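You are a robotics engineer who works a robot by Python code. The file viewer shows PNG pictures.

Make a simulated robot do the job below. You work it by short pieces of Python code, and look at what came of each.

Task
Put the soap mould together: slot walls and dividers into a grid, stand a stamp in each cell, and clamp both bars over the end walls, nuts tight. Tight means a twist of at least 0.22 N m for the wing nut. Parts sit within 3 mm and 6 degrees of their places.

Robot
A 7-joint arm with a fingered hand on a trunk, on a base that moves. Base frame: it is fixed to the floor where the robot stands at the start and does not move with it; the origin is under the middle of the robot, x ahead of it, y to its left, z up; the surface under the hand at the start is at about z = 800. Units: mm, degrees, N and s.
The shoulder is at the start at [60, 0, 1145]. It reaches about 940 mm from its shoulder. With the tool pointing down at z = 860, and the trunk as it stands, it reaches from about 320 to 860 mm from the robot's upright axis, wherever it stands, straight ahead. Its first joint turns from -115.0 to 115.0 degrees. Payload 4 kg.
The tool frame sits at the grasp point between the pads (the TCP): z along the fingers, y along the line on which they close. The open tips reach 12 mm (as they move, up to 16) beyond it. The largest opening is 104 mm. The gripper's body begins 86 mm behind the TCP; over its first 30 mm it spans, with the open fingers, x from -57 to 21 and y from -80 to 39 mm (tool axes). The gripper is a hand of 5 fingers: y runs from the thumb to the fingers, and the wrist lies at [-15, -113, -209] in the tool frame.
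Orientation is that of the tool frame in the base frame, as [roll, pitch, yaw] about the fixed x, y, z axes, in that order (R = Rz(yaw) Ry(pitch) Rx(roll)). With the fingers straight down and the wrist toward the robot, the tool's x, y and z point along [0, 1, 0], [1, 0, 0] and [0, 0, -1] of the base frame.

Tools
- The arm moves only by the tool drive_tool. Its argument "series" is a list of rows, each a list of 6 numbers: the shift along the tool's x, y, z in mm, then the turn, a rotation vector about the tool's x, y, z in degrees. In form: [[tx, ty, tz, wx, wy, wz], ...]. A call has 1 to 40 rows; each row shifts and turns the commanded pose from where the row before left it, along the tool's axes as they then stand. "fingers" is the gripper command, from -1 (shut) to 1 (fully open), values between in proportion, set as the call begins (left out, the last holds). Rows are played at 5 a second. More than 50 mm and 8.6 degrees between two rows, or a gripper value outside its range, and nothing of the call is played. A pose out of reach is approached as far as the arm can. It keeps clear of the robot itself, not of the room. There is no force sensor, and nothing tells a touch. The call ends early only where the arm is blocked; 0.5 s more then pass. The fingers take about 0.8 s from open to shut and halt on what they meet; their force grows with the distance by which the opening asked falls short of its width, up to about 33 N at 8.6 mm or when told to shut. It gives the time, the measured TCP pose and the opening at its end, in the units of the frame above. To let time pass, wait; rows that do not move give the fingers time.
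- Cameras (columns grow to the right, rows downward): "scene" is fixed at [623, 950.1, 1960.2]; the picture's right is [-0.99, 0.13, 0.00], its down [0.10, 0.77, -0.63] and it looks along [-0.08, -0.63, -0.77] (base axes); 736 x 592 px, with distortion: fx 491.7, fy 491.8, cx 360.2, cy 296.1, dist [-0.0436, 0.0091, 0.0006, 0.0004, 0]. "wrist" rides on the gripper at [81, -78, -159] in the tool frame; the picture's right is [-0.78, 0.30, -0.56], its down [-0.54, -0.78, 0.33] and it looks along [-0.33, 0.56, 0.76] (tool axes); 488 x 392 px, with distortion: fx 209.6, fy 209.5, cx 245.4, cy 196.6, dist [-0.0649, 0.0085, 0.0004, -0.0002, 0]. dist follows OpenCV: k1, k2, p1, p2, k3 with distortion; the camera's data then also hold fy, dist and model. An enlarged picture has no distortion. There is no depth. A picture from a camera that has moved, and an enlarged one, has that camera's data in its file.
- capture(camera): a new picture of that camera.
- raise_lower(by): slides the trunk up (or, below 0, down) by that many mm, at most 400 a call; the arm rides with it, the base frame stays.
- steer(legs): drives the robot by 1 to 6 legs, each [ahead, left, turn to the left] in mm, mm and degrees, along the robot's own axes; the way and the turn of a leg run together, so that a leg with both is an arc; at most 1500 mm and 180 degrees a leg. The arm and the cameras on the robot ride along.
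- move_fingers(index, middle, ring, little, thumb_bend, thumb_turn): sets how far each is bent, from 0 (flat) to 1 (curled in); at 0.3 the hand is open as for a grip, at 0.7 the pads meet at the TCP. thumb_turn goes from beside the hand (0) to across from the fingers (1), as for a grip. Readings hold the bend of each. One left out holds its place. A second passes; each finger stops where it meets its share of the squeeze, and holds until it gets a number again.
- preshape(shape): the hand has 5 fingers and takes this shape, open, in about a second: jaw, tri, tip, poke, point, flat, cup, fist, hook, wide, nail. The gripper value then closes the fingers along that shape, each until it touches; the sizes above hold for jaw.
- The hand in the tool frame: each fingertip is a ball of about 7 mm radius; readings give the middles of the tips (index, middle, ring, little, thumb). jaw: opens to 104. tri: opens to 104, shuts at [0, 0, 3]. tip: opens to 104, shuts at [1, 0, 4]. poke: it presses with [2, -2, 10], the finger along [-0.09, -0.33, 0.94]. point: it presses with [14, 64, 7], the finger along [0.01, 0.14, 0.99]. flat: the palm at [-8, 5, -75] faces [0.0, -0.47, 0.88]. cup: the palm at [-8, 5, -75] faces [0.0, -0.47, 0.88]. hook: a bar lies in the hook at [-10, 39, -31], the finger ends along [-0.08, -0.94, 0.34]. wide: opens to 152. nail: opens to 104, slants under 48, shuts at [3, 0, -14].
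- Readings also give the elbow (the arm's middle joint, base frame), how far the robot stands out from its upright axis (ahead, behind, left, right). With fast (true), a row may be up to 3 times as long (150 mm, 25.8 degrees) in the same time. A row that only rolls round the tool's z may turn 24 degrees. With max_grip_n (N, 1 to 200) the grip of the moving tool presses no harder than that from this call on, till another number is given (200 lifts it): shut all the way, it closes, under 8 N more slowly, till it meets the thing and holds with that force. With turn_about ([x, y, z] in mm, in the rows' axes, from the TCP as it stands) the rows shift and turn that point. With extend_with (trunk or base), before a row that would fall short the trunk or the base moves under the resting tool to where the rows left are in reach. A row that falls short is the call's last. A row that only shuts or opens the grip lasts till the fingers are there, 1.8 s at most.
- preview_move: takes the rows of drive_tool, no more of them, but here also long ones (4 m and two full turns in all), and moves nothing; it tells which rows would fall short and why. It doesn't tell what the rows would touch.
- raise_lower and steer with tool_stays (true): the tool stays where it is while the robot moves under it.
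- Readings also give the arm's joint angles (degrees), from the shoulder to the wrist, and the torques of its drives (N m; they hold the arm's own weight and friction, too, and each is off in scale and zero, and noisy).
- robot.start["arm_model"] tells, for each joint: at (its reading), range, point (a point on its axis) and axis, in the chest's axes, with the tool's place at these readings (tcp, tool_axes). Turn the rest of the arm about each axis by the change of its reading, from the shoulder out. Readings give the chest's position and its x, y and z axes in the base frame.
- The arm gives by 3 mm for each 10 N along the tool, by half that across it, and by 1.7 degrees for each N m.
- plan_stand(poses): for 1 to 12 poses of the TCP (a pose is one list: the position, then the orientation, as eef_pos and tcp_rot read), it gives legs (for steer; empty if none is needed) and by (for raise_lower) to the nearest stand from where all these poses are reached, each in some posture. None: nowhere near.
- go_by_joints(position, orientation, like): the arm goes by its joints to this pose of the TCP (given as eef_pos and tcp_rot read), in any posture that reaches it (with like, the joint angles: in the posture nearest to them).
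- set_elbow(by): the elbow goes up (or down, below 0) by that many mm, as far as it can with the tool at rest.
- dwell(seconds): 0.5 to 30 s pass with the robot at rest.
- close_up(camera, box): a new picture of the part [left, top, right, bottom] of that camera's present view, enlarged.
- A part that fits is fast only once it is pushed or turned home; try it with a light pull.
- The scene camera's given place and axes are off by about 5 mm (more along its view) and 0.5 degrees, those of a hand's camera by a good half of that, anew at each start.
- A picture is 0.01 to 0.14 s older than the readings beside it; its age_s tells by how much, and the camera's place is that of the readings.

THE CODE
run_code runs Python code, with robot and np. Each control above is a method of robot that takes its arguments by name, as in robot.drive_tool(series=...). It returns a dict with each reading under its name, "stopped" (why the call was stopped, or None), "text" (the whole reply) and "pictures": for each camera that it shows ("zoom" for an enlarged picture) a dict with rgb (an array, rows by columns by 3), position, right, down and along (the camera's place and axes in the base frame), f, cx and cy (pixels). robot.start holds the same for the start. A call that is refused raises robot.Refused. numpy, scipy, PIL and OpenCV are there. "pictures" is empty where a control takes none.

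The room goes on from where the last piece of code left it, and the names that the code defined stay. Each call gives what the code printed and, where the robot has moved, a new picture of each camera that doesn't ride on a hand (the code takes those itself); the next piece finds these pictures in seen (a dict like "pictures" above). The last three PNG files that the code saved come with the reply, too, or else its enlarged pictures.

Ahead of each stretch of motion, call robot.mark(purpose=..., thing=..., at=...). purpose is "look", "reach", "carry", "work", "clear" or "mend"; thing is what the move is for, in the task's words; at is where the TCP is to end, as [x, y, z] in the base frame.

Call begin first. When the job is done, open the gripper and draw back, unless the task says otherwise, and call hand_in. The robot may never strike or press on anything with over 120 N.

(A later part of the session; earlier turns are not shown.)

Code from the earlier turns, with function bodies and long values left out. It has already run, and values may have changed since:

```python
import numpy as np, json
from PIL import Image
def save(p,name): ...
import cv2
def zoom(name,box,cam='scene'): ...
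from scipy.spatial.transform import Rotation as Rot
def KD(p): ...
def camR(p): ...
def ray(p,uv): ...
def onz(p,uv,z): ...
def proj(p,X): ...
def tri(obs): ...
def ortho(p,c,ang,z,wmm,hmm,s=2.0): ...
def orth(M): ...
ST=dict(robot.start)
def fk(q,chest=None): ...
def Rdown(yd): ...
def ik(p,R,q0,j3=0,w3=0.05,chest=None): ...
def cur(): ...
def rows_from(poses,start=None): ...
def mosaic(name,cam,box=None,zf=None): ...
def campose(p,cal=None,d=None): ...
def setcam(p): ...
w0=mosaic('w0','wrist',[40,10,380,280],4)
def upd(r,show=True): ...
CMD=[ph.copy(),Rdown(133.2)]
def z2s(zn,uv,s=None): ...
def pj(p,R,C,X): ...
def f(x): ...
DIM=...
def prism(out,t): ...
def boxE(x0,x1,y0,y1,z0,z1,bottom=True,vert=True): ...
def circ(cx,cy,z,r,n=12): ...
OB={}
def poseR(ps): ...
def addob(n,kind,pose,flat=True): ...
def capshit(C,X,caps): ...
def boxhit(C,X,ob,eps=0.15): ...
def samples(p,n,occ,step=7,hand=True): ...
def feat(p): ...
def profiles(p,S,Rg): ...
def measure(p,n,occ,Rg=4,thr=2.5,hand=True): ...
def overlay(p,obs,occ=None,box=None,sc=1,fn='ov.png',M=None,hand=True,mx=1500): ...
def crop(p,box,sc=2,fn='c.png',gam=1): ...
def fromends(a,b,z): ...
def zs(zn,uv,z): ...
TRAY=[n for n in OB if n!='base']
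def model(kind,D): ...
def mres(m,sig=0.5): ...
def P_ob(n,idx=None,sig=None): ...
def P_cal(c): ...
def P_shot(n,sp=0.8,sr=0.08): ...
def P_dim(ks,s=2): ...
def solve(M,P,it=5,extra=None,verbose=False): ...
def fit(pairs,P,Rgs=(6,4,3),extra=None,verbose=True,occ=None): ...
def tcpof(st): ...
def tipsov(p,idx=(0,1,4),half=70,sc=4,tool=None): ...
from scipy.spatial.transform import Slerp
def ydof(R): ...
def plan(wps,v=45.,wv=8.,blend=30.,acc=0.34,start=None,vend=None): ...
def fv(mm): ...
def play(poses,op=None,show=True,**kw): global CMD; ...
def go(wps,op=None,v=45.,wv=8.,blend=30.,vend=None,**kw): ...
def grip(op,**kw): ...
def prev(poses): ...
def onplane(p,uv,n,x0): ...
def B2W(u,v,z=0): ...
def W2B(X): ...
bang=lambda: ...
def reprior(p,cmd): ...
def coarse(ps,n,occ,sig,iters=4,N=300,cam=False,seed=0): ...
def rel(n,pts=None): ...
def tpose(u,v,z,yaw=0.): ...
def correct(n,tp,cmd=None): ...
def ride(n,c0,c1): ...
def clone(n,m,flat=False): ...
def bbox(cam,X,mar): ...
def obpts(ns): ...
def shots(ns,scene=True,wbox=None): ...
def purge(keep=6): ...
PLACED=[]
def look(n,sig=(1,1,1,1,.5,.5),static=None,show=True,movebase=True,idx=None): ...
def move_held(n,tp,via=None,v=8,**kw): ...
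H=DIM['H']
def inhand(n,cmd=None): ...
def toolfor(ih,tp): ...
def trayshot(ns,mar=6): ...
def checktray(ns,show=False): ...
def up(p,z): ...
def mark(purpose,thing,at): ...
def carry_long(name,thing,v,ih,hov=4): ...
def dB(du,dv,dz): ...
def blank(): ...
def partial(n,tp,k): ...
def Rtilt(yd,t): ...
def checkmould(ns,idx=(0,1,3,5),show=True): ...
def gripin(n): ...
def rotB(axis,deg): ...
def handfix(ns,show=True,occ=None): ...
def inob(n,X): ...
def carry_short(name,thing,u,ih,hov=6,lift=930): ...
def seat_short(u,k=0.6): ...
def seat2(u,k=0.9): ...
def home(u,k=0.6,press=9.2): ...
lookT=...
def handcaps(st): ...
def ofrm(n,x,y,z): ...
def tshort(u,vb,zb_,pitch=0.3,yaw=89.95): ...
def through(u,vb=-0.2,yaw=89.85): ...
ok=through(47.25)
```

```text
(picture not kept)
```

```python
move_held('h',tshort(47.45,-0.35,-9,0.25,89.9),via=[tshort(47.45,-0.4,0.5,0.45,89.9)],v=3)
w,s=look('h',sig=(1,1,3,1,1.5,.5))
```

```text
t 130.6 pos [720.8, -50.0, 865.5] rot [174.6, 0.2, 50.1] yd -39.9 open 1.8 stopped None 
 q [-36.1, 80.9, -64.1, 75.4, 63.9, 25.8, 13.1] tau [0.39, -15.28, -4.36, -1.93, -0.08, -0.76, -0.01] 
 tips [[8.7, 5.7, 3.6], [-8.6, 7.1, 4.1], [-25.5, -4.3, -65.6], [-37.0, -5.1, -70.9], [-0.4, -7.4, 0.7]] bend [0.7, 0.7, 1.0, 1.0, 0.69, 1.0]
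 cmd [719.47 -49.47 864.94] meas-cmd [ 1.33 -0.53  0.56] rot err [0.02 0.17 0.06]
shot w64 d [ 0.57 -0.56 -0.58  0.04  0.11  0.05] base moved [-0.05  0.03  0.01] [('w64', 'base', 605, 0.44), ('w64', 'h', 119, 0.24), ('s64', 'base', 749, 0.19), ('s64', 'h', 65, 0.27)]
h in base frame [47.95 -0.56 41.76] angles [ 0.45 -0.14 90.03] sd [0.21 0.22 0.44 0.5  0.2  0.14]
 bottom ends/mid [[47.61, -82.75, -7.8], [47.56, -0.44, -7.6], [47.52, 81.87, -7.39]]
at 131 s; pictures: scene, o1.png, o2.png
```

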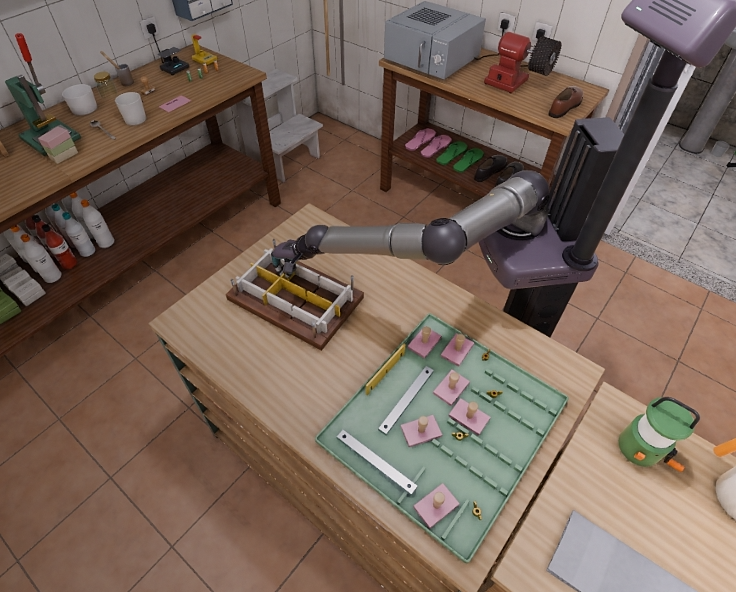

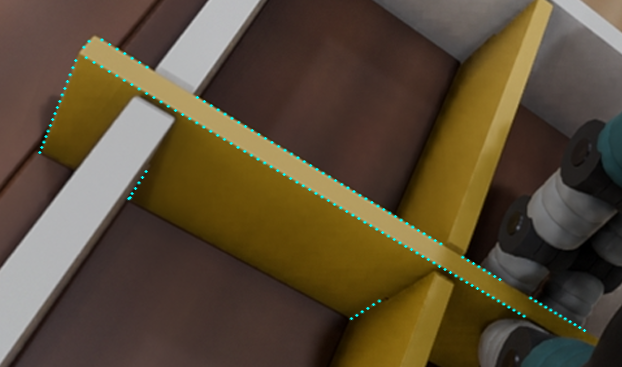

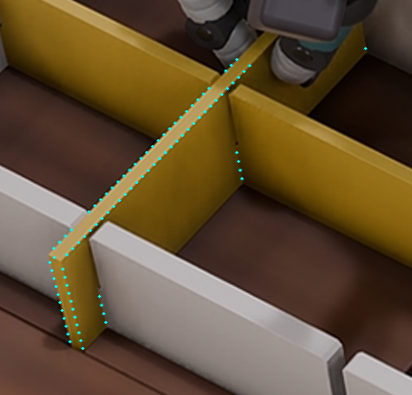

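```python
clone('h','mY2'); PLACED.append('mY2'); OB['mY2']['pose'][3:5]=0; OB['mY2']['pose'][2]=OB['base']['pose'][2]+42.05
checktray(['Y1'])
mark('clear','first short divider',up(CMD[0],930))
grip(16,show=False)
o=OB['Y1']['pose']; R_=Rtilt(o[5]-90,5); g=ofrm('Y1',-25,-0.5,-7)
p0,R0=CMD[0].copy(),CMD[1].copy()
wps=[(up(p0,905),R0),(up(p0+[-20,30,0],942),R0),(up(g+[25,-35,0],938),R_),(up(g,892),R_),(g,R_)]
ps=plan(wps,v=45,blend=50,acc=0.25,vend=0.13); prev(ps)
mark('reach','second short divider',g)
r=play(ps)
w,s=lookT('Y1',[1,1,0,0,0,1],['barA'],idx=[0,1,3,5],show=False); print('tcp in Y1 frame',inob('Y1',CMD[0]))
overlay(w,['Y1'],TRAY,sc=1.2,fn='o1.png',mx=1000);
```

```text
Y1 183 / 185 res 0.15 [470.26 295.65 856.62   0.     0.    43.58] moved [ 0.01 -0.08 -0.  ]
every row is in reach
t 136.2 pos [451.7, 276.2, 851.4] rot [174.8, 0.2, 43.8] yd -46.2 open 18.5 stopped None 
 q [-98.1, 91.8, -75.7, 95.3, 53.7, 52.4, 66.6] tau [0.18, -13.5, -5.45, 0.19, -0.38, -0.56, 0.0] 
 tips [[8.9, 15.3, 4.1], [-8.9, 14.9, 3.2], [-25.0, -7.0, -55.8], [-35.7, -7.6, -62.1], [-0.2, -15.8, 3.3]] bend [0.64, 0.64, 0.95, 0.96, 0.63, 1.0]
 cmd [452.49 278.05 849.62] meas-cmd [-0.79 -1.85  1.78] rot err [-0.28  0.01  0.22]
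[('w66', 'Y1', 205, 0.33), ('w66', 'barA', 222, 0.54), ('s66', 'Y1', 137, 0.24)]
Y1 [470.07 295.55 856.62  -0.05   0.    43.47] sd [0.09 0.08 0.   0.1  0.   0.06]
tcp in Y1 frame [-24.79  -0.6   -7.  ]
at 136 s; pictures: scene, o1.png
```

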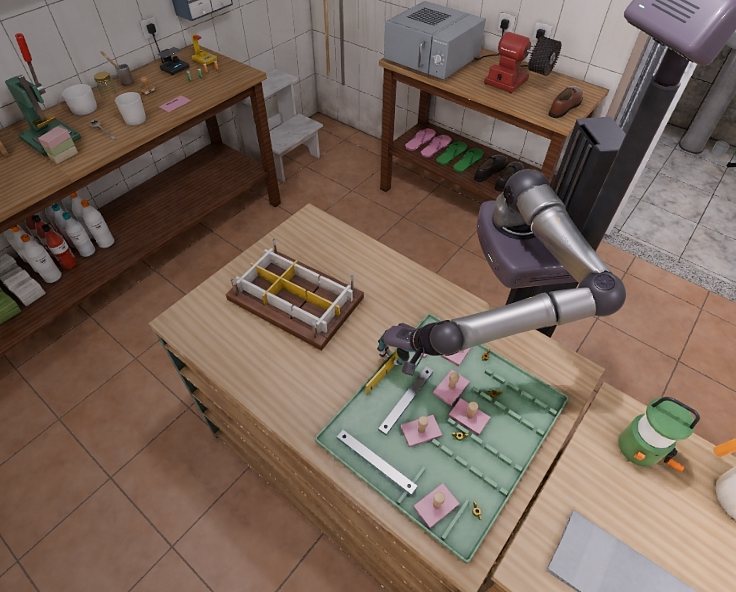

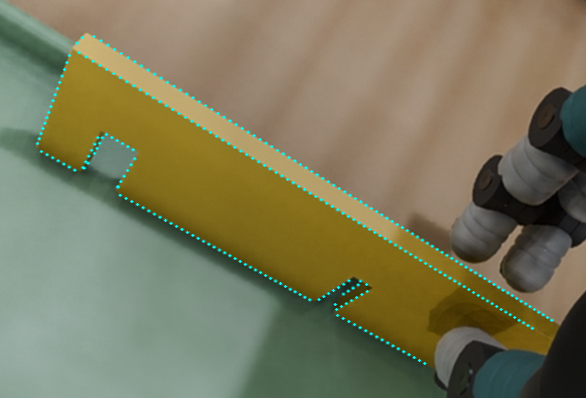

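```python
checkmould(PLACED,idx=(0,1,5),show=False)
grip(0,max_grip_n=18)
ih=(np.array([26.0,0.2,-6.2]),Rot.from_euler('xyz',[-174.9,-1.2,0.2],degrees=True).as_matrix())
w,s=carry_short('Y1','second short divider',-47.8,ih,hov=6)
IH=inhand('h'); print(IH[0],Rot.from_matrix(IH[1]).as_euler('xyz',degrees=True))
```

```text
base moved [-0.03 -0.07  0.  ]
mL3 193 / 194 res 0.20 [ -0.57 -66.54  42.15] [ 0.    0.   -0.07]
mL2 192 / 198 res 0.20 [-0.39 -0.11 42.15] [ 0.   0.  -0.1]
mL1 200 / 200 res 0.18 [-0.55 66.35 42.15] [ 0.    0.   -0.09]
mW1 112 / 113 res 0.16 [143.96  -0.35  42.01] [ 0.    0.   89.89]
mW2 108 / 108 res 0.14 [-143.59   -0.09   41.96] [ 0.    0.   89.91]
mY2 111 / 111 res 0.12 [47.36 -0.33 42.05] [ 0.    0.   89.96]
t 137.7 pos [451.8, 276.2, 851.2] rot [174.8, 0.2, 43.8] yd -46.2 open 1.0 stopped None 
 q [-98.1, 91.8, -75.7, 95.3, 53.8, 52.4, 66.6] tau [-0.42, -13.77, -5.65, 0.7, -0.43, -0.51, 0.02] 
 tips [[9.3, 4.3, 4.0], [-7.2, 6.4, 3.2], [-24.7, -7.2, -59.2], [-35.3, -7.4, -64.9], [-0.1, -8.8, 2.6]] bend [0.7, 0.7, 0.98, 0.99, 0.69, 1.0]
 cmd [452.49 278.05 849.62] meas-cmd [-0.69 -1.85  1.58] rot err [-0.28  0.01  0.22]
every row is in reach
t 141.6 pos [649.7, 9.7, 923.0] rot [175.0, -0.9, 51.4] yd -38.7 open 0.5 stopped None 
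 q [-50.5, 69.1, -64.8, 93.7, 62.3, 23.2, 10.2] tau [-0.03, -14.51, -5.12, -3.52, 0.06, -1.25, 0.05] 
 tips [[9.3, 4.3, 4.0], [-7.2, 6.4, 3.2], [-25.3, -5.0, -65.8], [-37.4, -5.9, -71.0], [-0.1, -8.8, 2.6]] bend [0.7, 0.7, 1.0, 1.0, 0.69, 1.0]
 cmd [646.66  10.56 920.81] meas-cmd [ 3.04 -0.86  2.19] rot err [-0.15  0.26  0.24]
shot w68 d [ 0.18  0.24 -0.27 -0.01  0.   -0.02] base moved [ 0.01  0.08 -0.  ] [('w68', 'base', 761, 0.41), ('w68', 'h', 190, 0.2), ('s68', 'base', 744, 0.21), ('s68', 'h', 124, 0.18)]
h in base frame [-48.33   1.71  96.66] angles [ 0.5   0.83 93.22] sd [0.1  0.15 0.2  0.11 0.13 0.08]
 bottom ends/mid [[-44.09, -81.2, 48.5], [-48.72, 0.97, 47.3], [-53.34, 83.14, 46.11]]
[27.77 -0.43 -5.51] [-174.34   -1.74   -3.08]
at 142 s; pictures: scene, o1.png, o2.png
```

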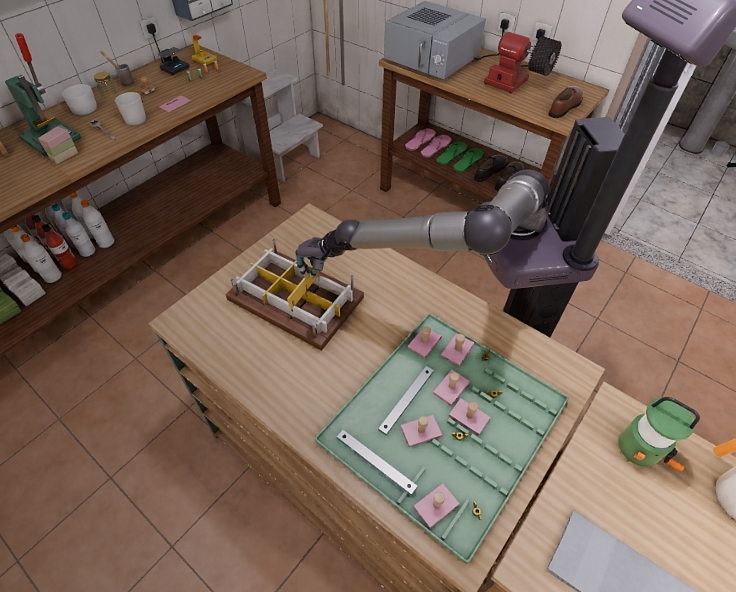

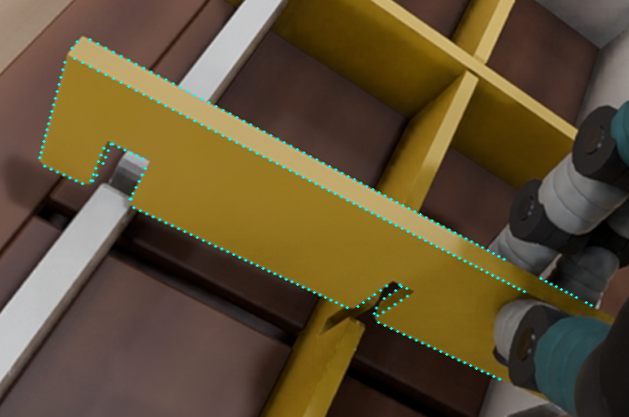

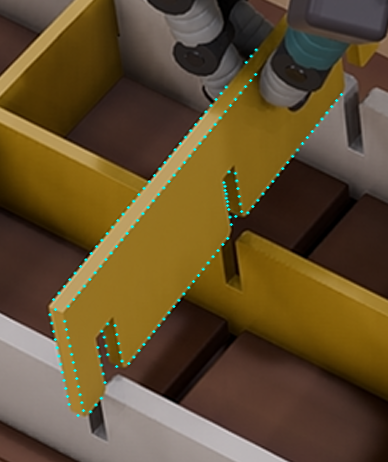

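```python
move_held('h',tshort(-47.9,-0.2,20),via=[tshort(-47.9,-0.2,44),tshort(-47.9,-0.2,42)],v=6,wv=1.6)
w,s=look('h',show=False); blank()
```

```text
t 143.7 pos [645.0, 10.2, 894.6] rot [174.5, -1.4, 48.2] yd -41.9 open 0.3 stopped None 
 q [-51.0, 73.5, -64.3, 93.1, 63.0, 22.4, 16.1] tau [0.03, -14.78, -5.29, -2.66, 0.06, -1.26, 0.03] 
 tips [[9.3, 4.3, 4.0], [-8.7, 6.2, 3.7], [-25.0, -4.7, -66.2], [-37.4, -5.9, -71.0], [-0.1, -8.8, 2.6]] bend [0.7, 0.7, 1.0, 1.0, 0.69, 1.0]
 cmd [644.79  10.01 893.25] meas-cmd [0.21 0.19 1.35] rot err [-0.2   0.28  0.3 ]
shot w69 d [ 0.05 -0.01 -0.57  0.04  0.01 -0.05] base moved [ 0.01 -0.    0.  ] [('w69', 'base', 773, 0.55), ('w69', 'h', 177, 0.2), ('s69', 'base', 736, 0.21), ('s69', 'h', 101, 0.14)]
h in base frame [-48.3    0.35  68.28] angles [-0.    0.04 88.57] sd [0.12 0.17 0.26 0.12 0.17 0.1 ]
 bottom ends/mid [[-50.36, -81.97, 18.98], [-48.3, 0.31, 18.92], [-46.24, 82.6, 18.86]]
at 144 s; pictures: scene, o1.png
```

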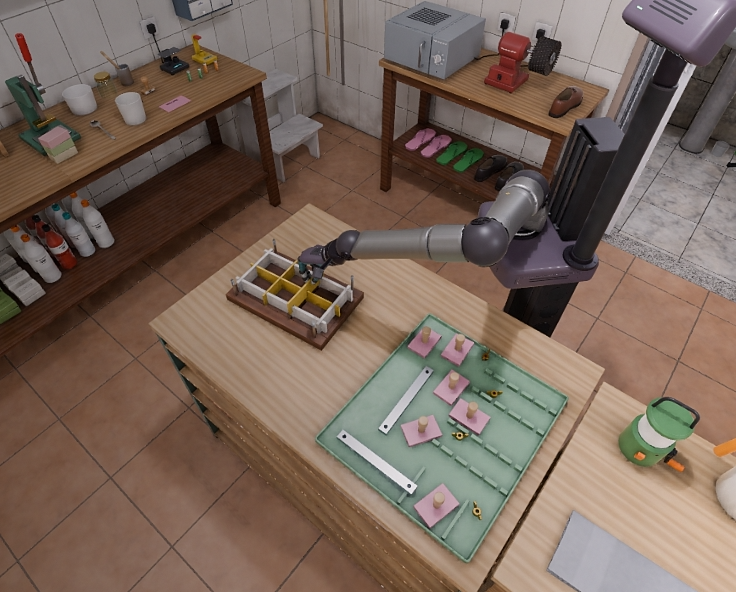

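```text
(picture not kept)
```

```python
move_held('h',tshort(-47.95,0.0,19.0,0.15,89.9),v=2,wv=0.9)
w,s=look('h',show=False); b=rel('h')
if np.abs(b[:3,0]+47.95).max()<0.75 and abs(b[1,1]+0.1)<0.7:
    ok=through(-47.9,yaw=89.92)
    w,s=look('h',sig=(1,1,3,1,1.5,.5),show=not ok)
    if ok: blank()
else: blank()
```

```text
t 144.7 pos [646.1, 9.6, 892.8] rot [174.6, -1.3, 49.1] yd -41.0 open 0.4 stopped None 
 q [-50.4, 72.8, -63.3, 93.2, 63.2, 21.3, 14.2] tau [-0.18, -15.52, -5.17, -2.41, 0.05, -1.22, 0.01] 
 tips [[9.3, 4.3, 4.0], [-8.2, 4.9, 2.9], [-25.0, -4.7, -66.2], [-37.4, -5.9, -71.0], [-0.1, -8.5, 3.2]] bend [0.7, 0.7, 1.0, 1.0, 0.69, 1.0]
 cmd [645.43   9.2  893.38] meas-cmd [ 0.67  0.4  -0.58] rot err [-0.13  0.35 -0.13]
shot w70 d [-0.28  0.09 -0.15  0.08  0.01 -0.09] base moved [ 0.01 -0.   -0.  ] [('w70', 'base', 769, 0.55), ('w70', 'h', 178, 0.18), ('s70', 'base', 735, 0.21), ('s70', 'h', 101, 0.11)]
h in base frame [-47.74   0.27  67.64] angles [-0.04 -0.01 89.48] sd [0.12 0.16 0.26 0.11 0.17 0.1 ]
 bottom ends/mid [[-48.45, -82.03, 18.27], [-47.7, 0.28, 18.28], [-46.95, 82.59, 18.29]]
at 145 s; pictures: scene, o1.png
```

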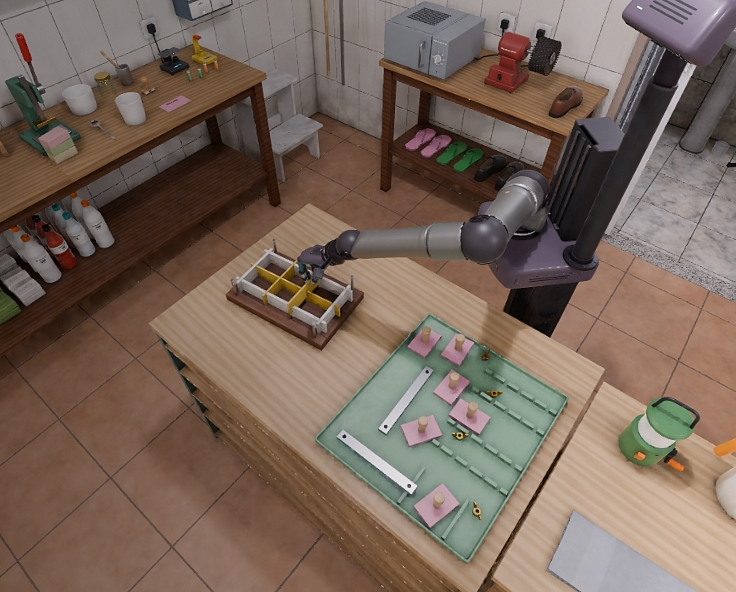

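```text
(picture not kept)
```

```python
ok=through(-47.9,vb=-0.1,yaw=89.95)
w,s=look('h',sig=(1,1,3,1,1.5,.5),show=not ok)
if ok: blank()
```

```text
t 145.9 pos [647.4, 9.3, 889.4] rot [174.6, -1.2, 49.6] yd -40.5 open 0.4 stopped None 
 q [-50.0, 72.7, -62.3, 93.1, 63.5, 20.4, 13.4] tau [0.03, -14.91, -5.01, -2.99, 0.03, -1.26, 0.01] 
 tips [[9.3, 4.3, 4.0], [-8.2, 4.9, 2.9], [-25.0, -4.7, -66.2], [-37.4, -5.9, -71.0], [-0.1, -8.5, 3.2]] bend [0.7, 0.7, 1.0, 1.0, 0.69, 1.0]
 cmd [645.36   9.03 888.23] meas-cmd [2.04 0.27 1.17] rot err [-0.03  0.22 -0.11]
t 147.2 pos [647.3, 9.3, 877.9] rot [174.6, -1.2, 49.6] yd -40.5 open 0.4 stopped None 
 q [-49.4, 73.6, -61.1, 92.8, 64.0, 19.2, 13.4] tau [-0.68, -14.99, -5.05, -2.89, 0.03, -1.25, 0.07] 
 tips [[9.3, 4.3, 4.0], [-8.2, 4.9, 2.9], [-25.0, -4.7, -66.2], [-37.4, -5.9, -71.0], [-0.1, -8.5, 3.2]] bend [0.7, 0.7, 1.0, 1.0, 0.69, 1.0]
 cmd [645.47   9.   877.15] meas-cmd [1.83 0.3  0.75] rot err [ 0.16  0.06 -0.11]
shot w71 d [-0.79  0.6  -0.33 -0.01 -0.03 -0.  ] base moved [ 0.03 -0.03 -0.01] [('w71', 'base', 705, 0.63), ('w71', 'h', 161, 0.23), ('s71', 'base', 699, 0.22), ('s71', 'h', 95, 0.09)]
h in base frame [-47.92   0.57  51.62] angles [-0.04  0.53 89.89] sd [0.12 0.16 0.26 0.12 0.18 0.1 ]
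 bottom ends/mid [[-48.05, -82.19, 3.02], [-47.89, 0.11, 2.26], [-47.72, 82.42, 1.5]]
at 147 s; pictures: scene, o1.png
```

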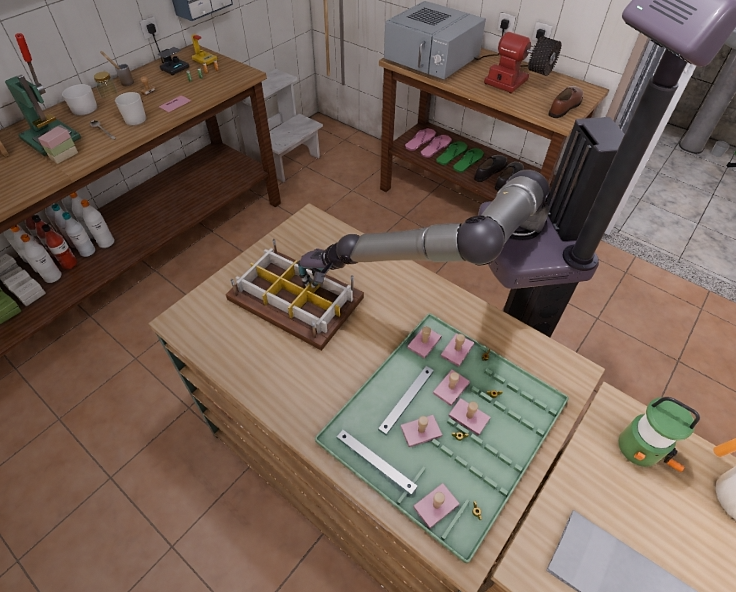

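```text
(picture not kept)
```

```python
move_held('h',tshort(-47.6,-0.4,-9,0.3,89.95),via=[tshort(-47.6,-0.55,1.3,0.55,89.95)],v=2.6)
w,s=look('h',sig=(1,1,3,1,1.5,.5))
```

```text
t 148.8 pos [649.0, 8.9, 870.7] rot [174.3, -1.2, 50.2] yd -39.9 open 1.6 stopped None 
 q [-49.0, 74.5, -60.5, 92.5, 66.8, 18.4, 10.9] tau [1.22, -12.4, -3.77, -0.62, -0.19, -0.33, -0.02] 
 tips [[8.6, 5.2, 3.7], [-10.3, 6.1, 2.7], [-25.0, -4.7, -66.2], [-37.4, -5.9, -71.0], [0.3, -8.8, 2.8]] bend [0.7, 0.71, 1.0, 1.0, 0.69, 1.0]
 cmd [645.31   8.24 865.78] meas-cmd [3.69 0.66 4.92] rot err [-0.24 -0.06  0.42]
shot w72 d [ 0.43 -1.4  -2.2   0.04  0.15  0.04] base moved [-0.05  0.04  0.  ] [('w72', 'base', 698, 0.55), ('w72', 'h', 137, 0.29), ('s72', 'base', 692, 0.22), ('s72', 'h', 80, 0.37)]
h in base frame [-47.19   0.8   45.1 ] angles [-0.77  1.89 89.92] sd [0.16 0.19 0.32 0.22 0.2  0.12]
 bottom ends/mid [[-46.64, -83.09, -1.52], [-46.53, -0.83, -4.23], [-46.42, 81.44, -6.94]]
at 149 s; pictures: scene, o1.png, o2.png
```

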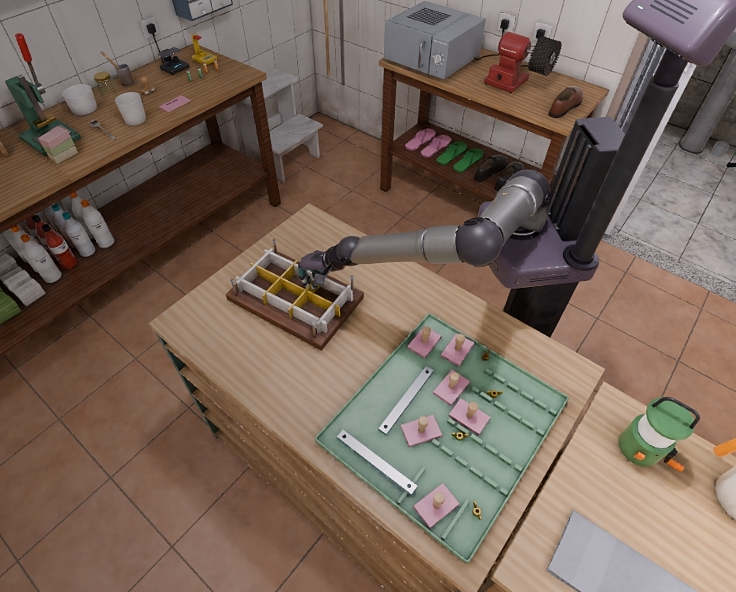

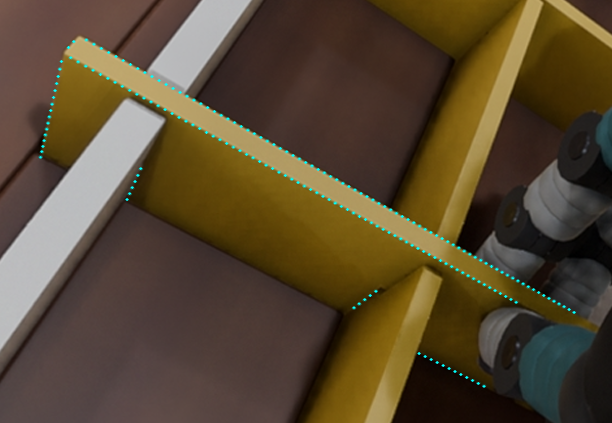

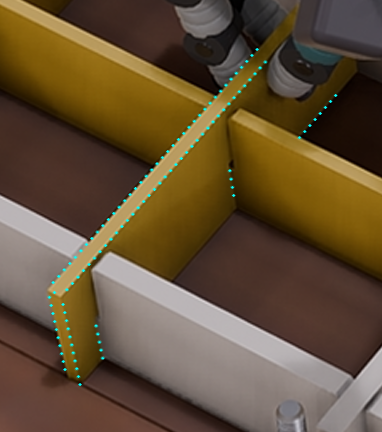

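```python
mark('mend','second short divider',CMD[0])
p0,R0=CMD[0].copy(),CMD[1].copy(); R1=rotB(0,0.9)@R0
r=play([(p0+dB(0,0.1,3.5),R0),(p0+dB(-0.1,0.4,6.5),R1),(p0+dB(-0.2,0.6,7.5),R1),(p0+dB(-0.2,0.6,6),R1),(p0+dB(-0.2,0.5,4),rotB(0,0.6)@R0),(p0+dB(-0.2,0.4,2),rotB(0,0.3)@R0),(p0+dB(-0.2,0.3,0),rotB(0,0.2)@R0)])
OB['h']['pose'][:]=tpose(-47.5,0,43,90)
w,s=look('h',sig=(1,1,3,1,1.5,.5))
```

```text
t 150.5 pos [649.1, 9.0, 870.5] rot [174.4, -1.6, 49.7] yd -40.5 open 1.7 stopped None 
 q [-48.8, 74.4, -60.3, 92.5, 66.7, 18.5, 11.4] tau [1.54, -11.81, -3.64, -0.15, -0.28, 0.04, -0.06] 
 tips [[8.6, 5.2, 3.7], [-10.3, 6.1, 2.7], [-25.0, -4.7, -66.2], [-37.4, -5.9, -71.0], [0.4, -8.3, 1.9]] bend [0.7, 0.71, 1.0, 1.0, 0.69, 1.0]
 cmd [645.34   8.6  865.78] meas-cmd [3.76 0.4  4.72] rot err [-0.02 -0.11 -0.08]
shot w73 d [ 0.56 -1.32 -1.6   0.02 -0.01  0.1 ] base moved [-0.03  0.02  0.  ] [('w73', 'base', 678, 0.55), ('w73', 'h', 140, 0.34), ('s73', 'base', 695, 0.24), ('s73', 'h', 80, 0.47)]
h in base frame [-47.04   0.78  45.1 ] angles [-0.73  1.85 89.94] sd [0.16 0.18 0.31 0.19 0.2  0.12]
 bottom ends/mid [[-46.49, -83.08, -1.58], [-46.41, -0.81, -4.23], [-46.32, 81.46, -6.89]]
at 150 s; pictures: scene, o1.png, o2.png
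```

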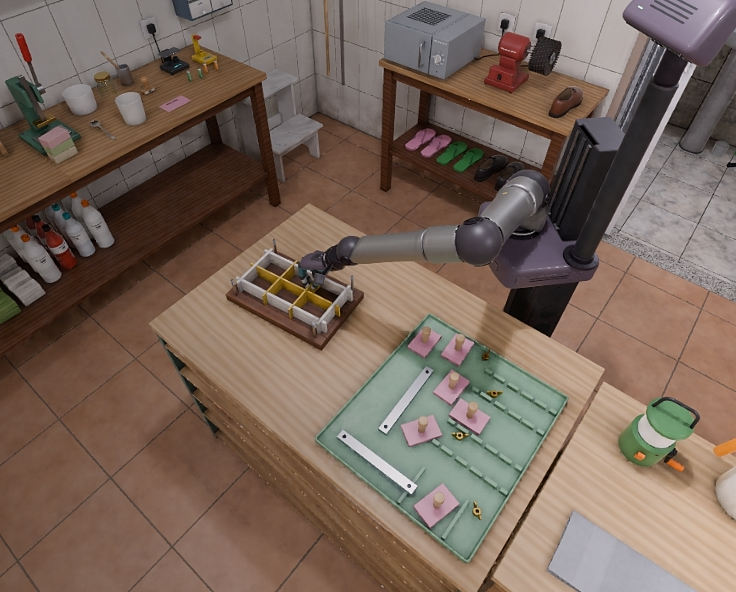

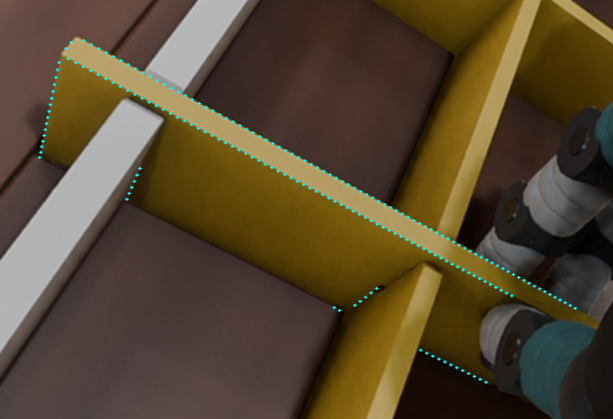

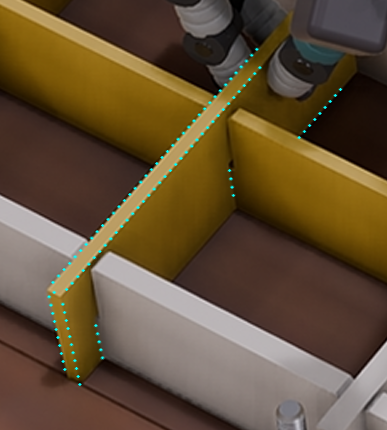

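```python
p0,R0=CMD[0].copy(),CMD[1].copy()
r=go([(p0+dB(0,0.2,9.5),rotB(0,0.6)@R0)],v=4)
OB['h']['pose'][:]=tpose(-47.6,0,H+1,90)
w,s=look('h',sig=(1,1,3,1,1.5,.5),show=False); blank()
```

```text
t 152.0 pos [646.9, 8.8, 875.6] rot [174.6, -2.1, 50.2] yd -40.0 open 1.5 stopped None 
 q [-48.5, 72.7, -59.5, 93.4, 66.9, 17.5, 9.6] tau [-0.37, -15.24, -5.29, -2.46, -0.03, -1.05, 0.03] 
 tips [[8.6, 5.2, 3.7], [-10.3, 6.1, 2.7], [-25.0, -4.7, -66.2], [-37.4, -5.9, -71.0], [-1.2, -7.9, 1.9]] bend [0.7, 0.71, 1.0, 1.0, 0.69, 1.0]
 cmd [645.47   8.76 875.28] meas-cmd [1.43 0.04 0.32] rot err [0.02 0.1  0.43]
shot w74 d [-0.45  0.28 -0.28  0.07  0.03  0.02] base moved [ 0.06 -0.04  0.  ] [('w74', 'base', 702, 0.45), ('w74', 'h', 160, 0.17), ('s74', 'base', 700, 0.23), ('s74', 'h', 93, 0.09)]
h in base frame [-47.42  -0.75  49.66] angles [-0.22  0.06 90.02] sd [0.13 0.18 0.31 0.12 0.2  0.11]
 bottom ends/mid [[-47.2, -83.11, 0.39], [-47.23, -0.8, 0.3], [-47.26, 81.51, 0.21]]
at 152 s; pictures: scene, o1.png
```

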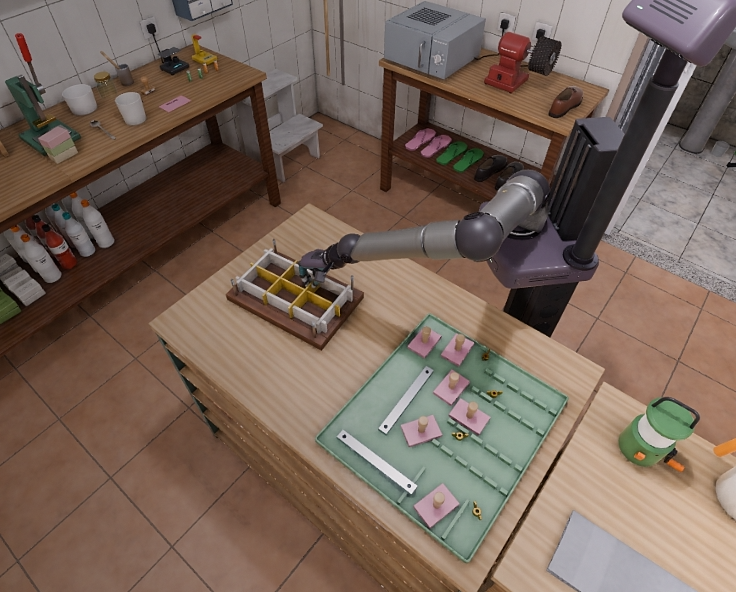

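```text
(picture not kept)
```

```python
move_held('h',tshort(-47.5,0.05,-0.2,0.0,90),v=1)
w,s=look('h',show=False); b=rel('h')
if -0.5<b[1,1]<0.1:
    mark('carry','second short divider',up(CMD[0],866))
    move_held('h',tshort(-47.5,b[1,1]*0.5-0.1,-9,0.0,90),v=2.6); w,s=look('h',sig=(1,1,3,1,1.5,.5))
else: blank()
```

```text
t 153.1 pos [646.6, 8.1, 874.7] rot [174.4, -2.1, 50.1] yd -40.1 open 1.3 stopped None 
 q [-48.6, 72.9, -59.6, 93.3, 66.9, 17.6, 10.0] tau [-1.14, -14.78, -4.83, -3.01, -0.01, -0.78, 0.03] 
 tips [[9.7, 5.4, 4.0], [-10.3, 6.1, 2.7], [-25.0, -4.7, -66.2], [-37.4, -5.9, -71.0], [-0.5, -8.8, 1.2]] bend [0.7, 0.71, 1.0, 1.0, 0.68, 1.0]
 cmd [645.89   9.45 874.75] meas-cmd [ 0.71 -1.35 -0.05] rot err [-0.29 -0.19  0.35]
shot w75 d [-0.75 -0.24  0.08  0.04  0.16 -0.01] base moved [-0.02  0.   -0.01] [('w75', 'base', 703, 0.55), ('w75', 'h', 155, 0.55), ('s75', 'base', 699, 0.22), ('s75', 'h', 96, 0.37)]
h in base frame [-47.35  -0.28  48.5 ] angles [ 0.43 -0.04 90.32] sd [0.14 0.19 0.3  0.16 0.19 0.12]
 bottom ends/mid [[-47.26, -82.56, -0.92], [-47.72, -0.25, -0.86], [-48.18, 82.06, -0.81]]
t 154.4 pos [646.6, 10.0, 867.9] rot [174.4, -2.0, 49.5] yd -40.7 open 1.1 stopped None 
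 q [-48.7, 74.2, -59.7, 92.7, 66.9, 17.7, 11.5] tau [-0.29, -14.61, -4.66, -2.98, -0.04, -0.74, 0.02] 
 tips [[9.7, 5.4, 4.0], [-10.3, 6.1, 2.7], [-25.0, -4.7, -66.2], [-37.4, -5.9, -71.0], [-0.5, -8.8, 1.2]] bend [0.7, 0.71, 1.0, 1.0, 0.68, 1.0]
 cmd [645.71   9.66 866.63] meas-cmd [0.89 0.34 1.27] rot err [-0.07  0.19  0.07]
shot w76 d [-0.44 -1.11  0.48  0.02 -0.   -0.  ] base moved [-0.04  0.03  0.01] [('w76', 'base', 723, 0.48), ('w76', 'h', 123, 0.38), ('s76', 'base', 693, 0.23), ('s76', 'h', 75, 0.52)]
h in base frame [-47.83  -0.02  42.23] angles [-0.89  0.02 90.08] sd [0.19 0.2  0.42 0.41 0.19 0.13]
 bottom ends/mid [[-46.95, -82.35, -7.09], [-47.06, -0.04, -7.13], [-47.17, 82.27, -7.16]]
at 154 s; pictures: scene, o1.png, o2.png
```

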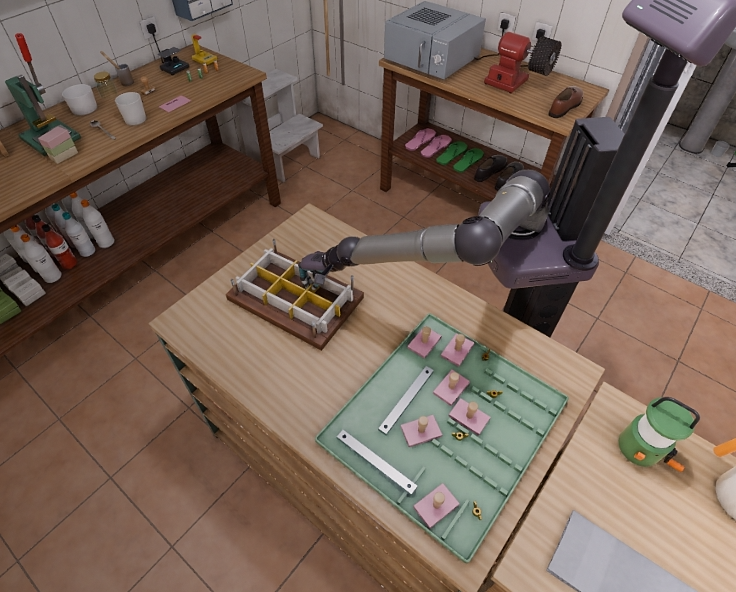

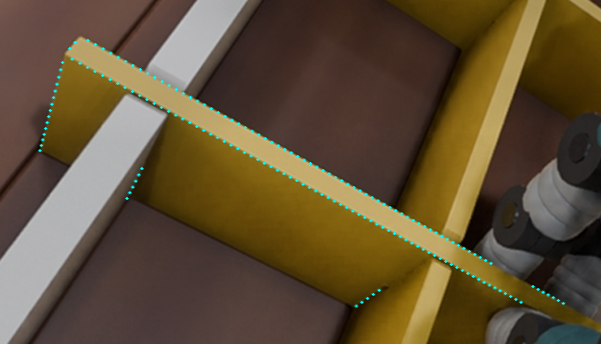

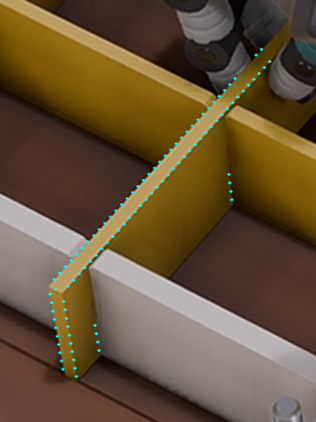

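```python
clone('h','mY1'); PLACED.append('mY1'); OB['mY1']['pose'][3:5]=0; OB['mY1']['pose'][2]=OB['base']['pose'][2]+42.05
STP=['SA','SB','SC','SD','SE','SF']
s=checktray(STP+['barA','barB'])
def revov(p,n,prof,half=60,sc=4,zc=35):
    o=OB[n]['pose']; u=proj(p,ofrm(n,0,0,zc))[0]; box=[int(u[0])-half,int(u[1])-half,int(u[0])+half,int(u[1])+half]; im=crop(p,box,sc,None,0.8)
    th=np.linspace(0,2*np.pi,40)
    for z,r in prof:
        X=np.c_[r*np.cos(th),r*np.sin(th),np.full(40,z)]@poseR(o).T+o[:3]
        for q in (proj(p,X)-box[:2])*sc: cv2.circle(im,(int(q[0]),int(q[1])),1,(255,0,0),-1)
    return im
prof=[(10,8.5),(44,11.5),(63,11.5)]
Image.fromarray(np.hstack([revov(w0,'SD',prof,75,4),revov(w0,'SF',prof,75,4),revov(s,'SE',prof,75,4)])).save('o1.png')
```

```text
SA 107 / 107 res 0.63 [ 345.82  211.26  807.05    0.      0.   -135.3 ] moved [-0.02 -0.17 -0.07]
SB 109 / 109 res 0.27 [ 260.46  248.25  807.32    0.      0.   -132.96] moved [-0.22 -0.18 -0.07]
SC 126 / 126 res 0.17 [ 305.9   361.94  807.49    0.      0.   -137.79] moved [-0.08 -0.03 -0.02]
SD 100 / 132 res 0.36 [281.04 448.97 807.61   0.     0.   -44.92] moved [-0.17  0.17 -0.  ]
SE 132 / 133 res 0.54 [ 409.05  470.11  807.55    0.      0.   -168.93] moved [-0.09 -0.13  0.06]
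SF 163 / 163 res 0.29 [ 411.36  650.06  807.46    0.      0.   -151.89] moved [0.   0.04 0.  ]
barA 248 / 248 res 0.47 [427.85 380.47 818.5    0.     0.    46.16] moved [-0.05 -0.03  0.01]
barB 290 / 291 res 0.12 [532.5  533.29 822.73  -0.88  -2.26 133.54] moved [ 0.   -0.06 -0.02]
at 154 s; pictures: o1.png
```

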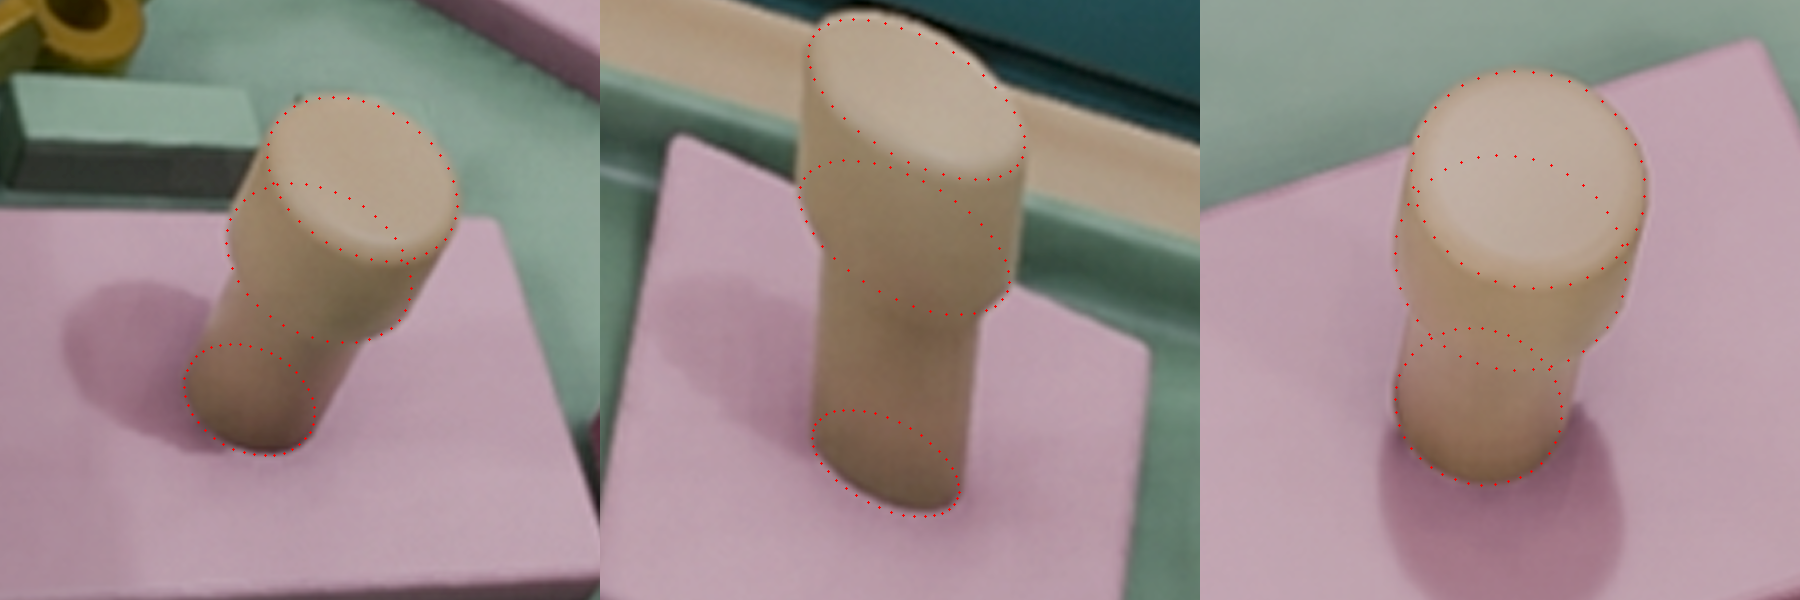

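```python
DIM['kh']=65.
def wrap(a): return (a+180)%360-180
def flight(p1,R1,z0,z1,zup,zdn,vend=0.14,v=45,bow=0.):
    p0,R0=CMD[0].copy(),CMD[1].copy(); p1=np.array(p1,float); d=(p1-p0)*[1,1,0]; L=np.linalg.norm(d); d/=L
    mix=lambda s:Slerp([0,1],Rot.from_matrix([R0,R1]))([s]).as_matrix()[0]; a=min(30,L/4)
    wps=[(up(p0,zup),R0),(up(p0+d*a,z0),mix(.06)),(up(p1-d*a,z1),mix(.94)),(up(p1,zdn),R1),(p1,R1)]
    if bow:
        m=(p0+p1)/2; rad=(m-[ST['robot x, y, heading'][0],ST['robot x, y, heading'][1],0])*[1,1,0]; wps.insert(2,(up(m+rad/np.linalg.norm(rad)*bow,(z0+z1)/2),mix(.5)))
    return plan(wps,v=v,blend=45,acc=0.25,vend=vend)
def ok_preview(ps):
    t=robot.preview_move(series=rows_from(ps if len(ps)<=40 else ps[1::2]+[ps[-1]]))['text'].split('\n')[0]
    if not t.startswith('every row'): print(t); raise RuntimeError('out of reach')
YM=5.
def stamp_fetch(n,cell,prevthing,k):
    o=OB[n]['pose']; rot=(bang()-o[5]+90)%180-90
    R_=Rtilt(YM-rot,1); g=ofrm(n,0,0,57.5)-R_[:,1]*0.5
    mark('clear',prevthing,up(CMD[0],935)); grip(38 if ST['opening']>10 else 24,show=False)
    ps=flight(g,R_,945,935,CMD[0][2]+40,905,bow=25); ok_preview(ps); mark('reach','stamp %d'%k,g); play(ps,op=38,show=False)
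    e=cur()[0]-CMD[0]; print('at stamp, err',e); assert np.abs(e).max()<4.5
    ih=inhand(n); grip(0,max_grip_n=12)
    tp=tpose(cell[0],cell[1],47); tp[5]=o[5]+rot; t,Rt=toolfor(ih,tp)
    mark('carry','stamp %d'%k,up(t,t[2]-47)); ps=flight(t,Rt,972,975,925,958,bow=25); ok_preview(ps); play(ps)
    addob('h','stamp',tp,flat=False); TRAY.remove(n)
    return look('h',sig=(2,2,2,2,2,2))
w,s=stamp_fetch('SD',(95,-32.5),'second short divider',1)
```

```text
at stamp, err [ 0.06 -1.38  1.7 ]
t 164.4 pos [280.7, 447.6, 866.6] rot [179.0, 0.1, 89.4] yd -0.6 open 15.5 stopped None 
 q [-93.4, 51.6, -21.8, 100.1, -43.0, 31.0, 118.4] tau [-0.08, -14.94, -2.01, -4.55, -0.25, 0.48, 0.02] 
 tips [[9.2, 14.1, 3.8], [-8.7, 13.3, 3.7], [-25.8, -6.3, -62.9], [-36.4, -6.3, -67.5], [-0.3, -17.1, 2.6]] bend [0.64, 0.65, 1.0, 1.0, 0.62, 1.0]
 cmd [280.54 448.98 865.1 ] meas-cmd [ 0.16 -1.38  1.5 ] rot err [-0.1   0.    0.18]
t 170.4 pos [753.5, -83.5, 935.3] rot [178.8, 0.0, 95.1] yd 5.1 open 15.7 stopped None 
 q [29.4, 62.3, 36.0, 66.1, -40.5, 24.0, 6.4] tau [-0.61, -19.28, 2.5, -6.95, 0.02, -1.01, 0.07] 
 tips [[9.2, 14.1, 3.8], [-8.7, 13.3, 3.7], [-25.1, -4.5, -65.2], [-36.9, -5.3, -70.7], [0.0, -16.9, 2.5]] bend [0.64, 0.65, 1.0, 1.0, 0.62, 1.0]
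 cmd [752.32 -84.37 934.66] meas-cmd [1.18 0.87 0.64] rot err [ 0.02 -0.2   0.1 ]
shot w78 d [ 0.32 -1.39  0.26  0.1   0.13 -0.09] base moved [ 0.04 -0.02  0.  ] [('w78', 'base', 621, 1.14), ('w78', 'h', 99, 0.72), ('s78', 'base', 718, 0.25), ('s78', 'h', 88, 0.87)]
h in base frame [ 92.24 -28.34  47.19] angles [ 0.36  2.15 -0.4 ] sd [0.12 0.18 0.24 0.36 0.2  0.18]
at 170 s; pictures: scene, o1.png, o2.png
```

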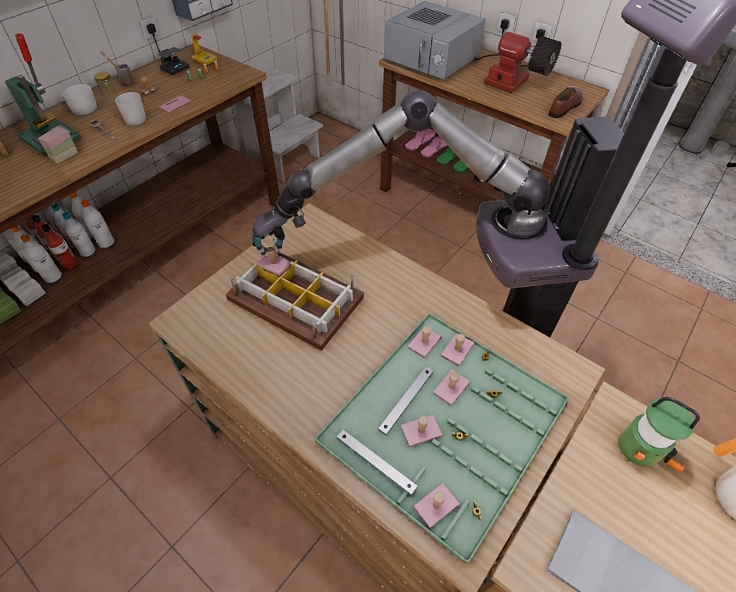

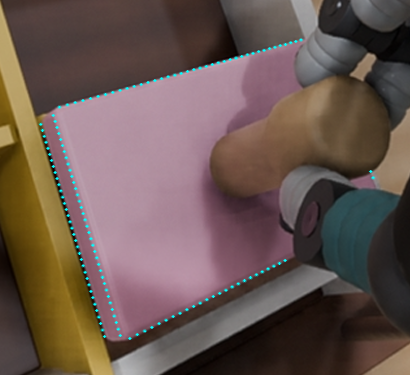

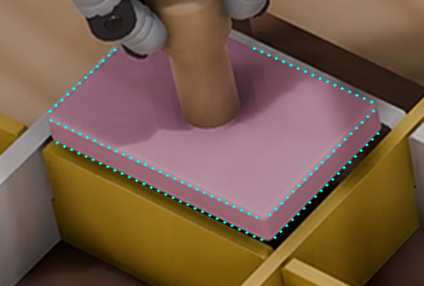

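```python
def cylmeas(p,n,cyls,occ,Rg=4,hand=True):
    ob=OB[n]; Ro=poseR(ob['pose']); R,C=campose(p); out=[]
    for (cx,cy,z0,z1,r) in cyls:
        zs_=np.arange(z0,z1+.01,1.5); A=np.c_[np.full(len(zs_),cx),np.full(len(zs_),cy),zs_]@Ro.T+ob['pose'][:3]; ax=Ro[:,2]
        v=C-A[0]; v-=ax*(v@ax); dist=np.linalg.norm(v); v/=dist
        if dist<r*1.5: continue
        for sg in(-1,1):
            nrm=v*(r/dist)+sg*np.cross(ax,v)*np.sqrt(1-(r/dist)**2); X=A+nrm*r; uv=pj(p,R,C,X); tg=pj(p,R,C,X+ax*.01)-uv; tg/=np.linalg.norm(tg,axis=1)[:,None]
            h,w_=p['rgb'].shape[:2]; ok=(uv[:,0]>12)&(uv[:,0]<w_-12)&(uv[:,1]>12)&(uv[:,1]<h-12)
            for m in occ:
                if m!=n: ok&=~boxhit(C,X,OB[m])
            for (cx2,cy2,a,b,r2) in cyls:
                if r2>r and cx2==cx and cy2==cy: ok&=~capshit(C,X,[(ofrm(n,cx2,cy2,a+2),ofrm(n,cx2,cy2,b),r2+.5)])
            if hand: hc,ac=handcaps(p['st']); ok&=~capshit(C,X,hc+(ac if p['cam']=='scene' else []))
            if ok.sum()<2: continue
            S=dict(uv=uv[ok],tg=tg[ok],nm=np.c_[-tg[ok,1],tg[ok,0]]); o,g=profiles(p,S,Rg); j=np.clip(np.argmax(g*np.exp(-.5*(o/Rg)**2),1),1,len(o)-2); i=np.arange(len(j))
            den=g[i,j-1]-2*g[i,j]+g[i,j+1]; good=(g[i,j]>3)&(den<0)&(g[i,j]>=g[i,j-1])&(g[i,j]>=g[i,j+1]); off=o[j]+.25*(g[i,j-1]-g[i,j+1])/np.where(den<0,den,-1)
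            if good.sum()>=2: out.append((p,n,(cx,cy,r),(S['uv']+S['nm']*off[:,None])[good]))
    return out
def cylres(CM):
    res=[np.zeros(0)]
    for p,n,(cx,cy,r),uv in CM:
        R,C=campose(p); d=np.c_[(uv[:,0]-p['cx'])/p['f'],(uv[:,1]-p['cy'])/p['f'],np.ones(len(uv))]@R; ax=poseR(OB[n]['pose'])[:,2]; nn=np.cross(d,ax); nn/=np.linalg.norm(nn,axis=1)[:,None]
        e=(np.abs(nn@(ofrm(n,cx,cy,0)-C))-r)/(0.2 if p['cam']=='wrist' else 0.3); res.append(np.sign(e)*np.sqrt(2.25*np.log1p(e*e/2.25))/np.sqrt(1+len(uv)/4))
    return np.concatenate(res)
KNOB=[(0,0,12,42,8.5),(0,0,46,62,11.5)]
STRIPS=list(PLACED)
for n in STRIPS: OB[n]['pose'][3:5]=0
def refit(w,s,n,cyls,refs,show=True,idx=None,Rgs=(5,4,3)):
    occ=['base']+PLACED+[n]
    fit({s['name']:refs},sum([P_ob(m,[0,1,5],[.5,.5,.5,.2,.2,.2]) for m in refs if m!='base'],[]),Rgs=(3,),verbose=False,occ={s['name']:occ})
    P=P_shot(w['name'],0.7,0.1)+P_ob(n,idx)
    for Rg in Rgs:
        M=[measure(w,m,occ,Rg) for m in refs+[n]]+[measure(s,n,occ,Rg)]; M=[m for m in M if m]
        CM=cylmeas(w,n,cyls,occ,Rg)+cylmeas(s,n,cyls,occ,Rg); sd=solve(M,P,extra=lambda:cylres(CM))
    o=OB[n]['pose']; print('d',w['d'],[(m['ob'],len(m['ids']),round(float(np.median(np.abs(mres(m)))),2)) for m in M],'cyl',[(c[0]['cam'][0],len(c[3]),round(float(np.median(cylres([c]))),1)) for c in CM])
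    print(n,'in base frame',W2B(o[:3]),'angles',o[3:]-[0,0,bang()],'sd',np.array([sd.get((('ob',n),i),0) for i in range(6)]))
    if show:
        ims=[overlay(p,[n],occ,sc=3,fn=None,mx=700) for p in(w,s)]; hh=max(i.shape[0] for i in ims)
        Image.fromarray(np.hstack([np.pad(i,((0,hh-i.shape[0]),(0,0),(0,0))) for i in ims])).save('o1.png')
refit(w,s,'h',KNOB,['base']+STRIPS)
prof=[(10,8.5),(44,11.5),(63,11.5)]
Image.fromarray(np.hstack([revov(w,'h',prof,150,2.5),revov(s,'h',prof,75,5)])).save('o2.png')
```

```text
d [ 0.31 -0.93  0.46  0.02  0.18 -0.04] [('base', 622, 1.01), ('mL3', 303, 0.28), ('mL2', 184, 0.17), ('mL1', 228, 0.09), ('mW1', 59, 0.13), ('mY2', 155, 0.34), ('mY1', 274, 0.47), ('h', 97, 0.64), ('h', 88, 0.83)] cyl [('w', 8, 0.7), ('w', 9, 1.1), ('s', 15, 0.6), ('s', 17, 0.6)]
h in base frame [ 92.2  -28.4   47.19] angles [ 0.12  2.08 -0.33] sd [0.11 0.13 0.19 0.32 0.21 0.18]
at 170 s; pictures: o1.png, o2.png
```

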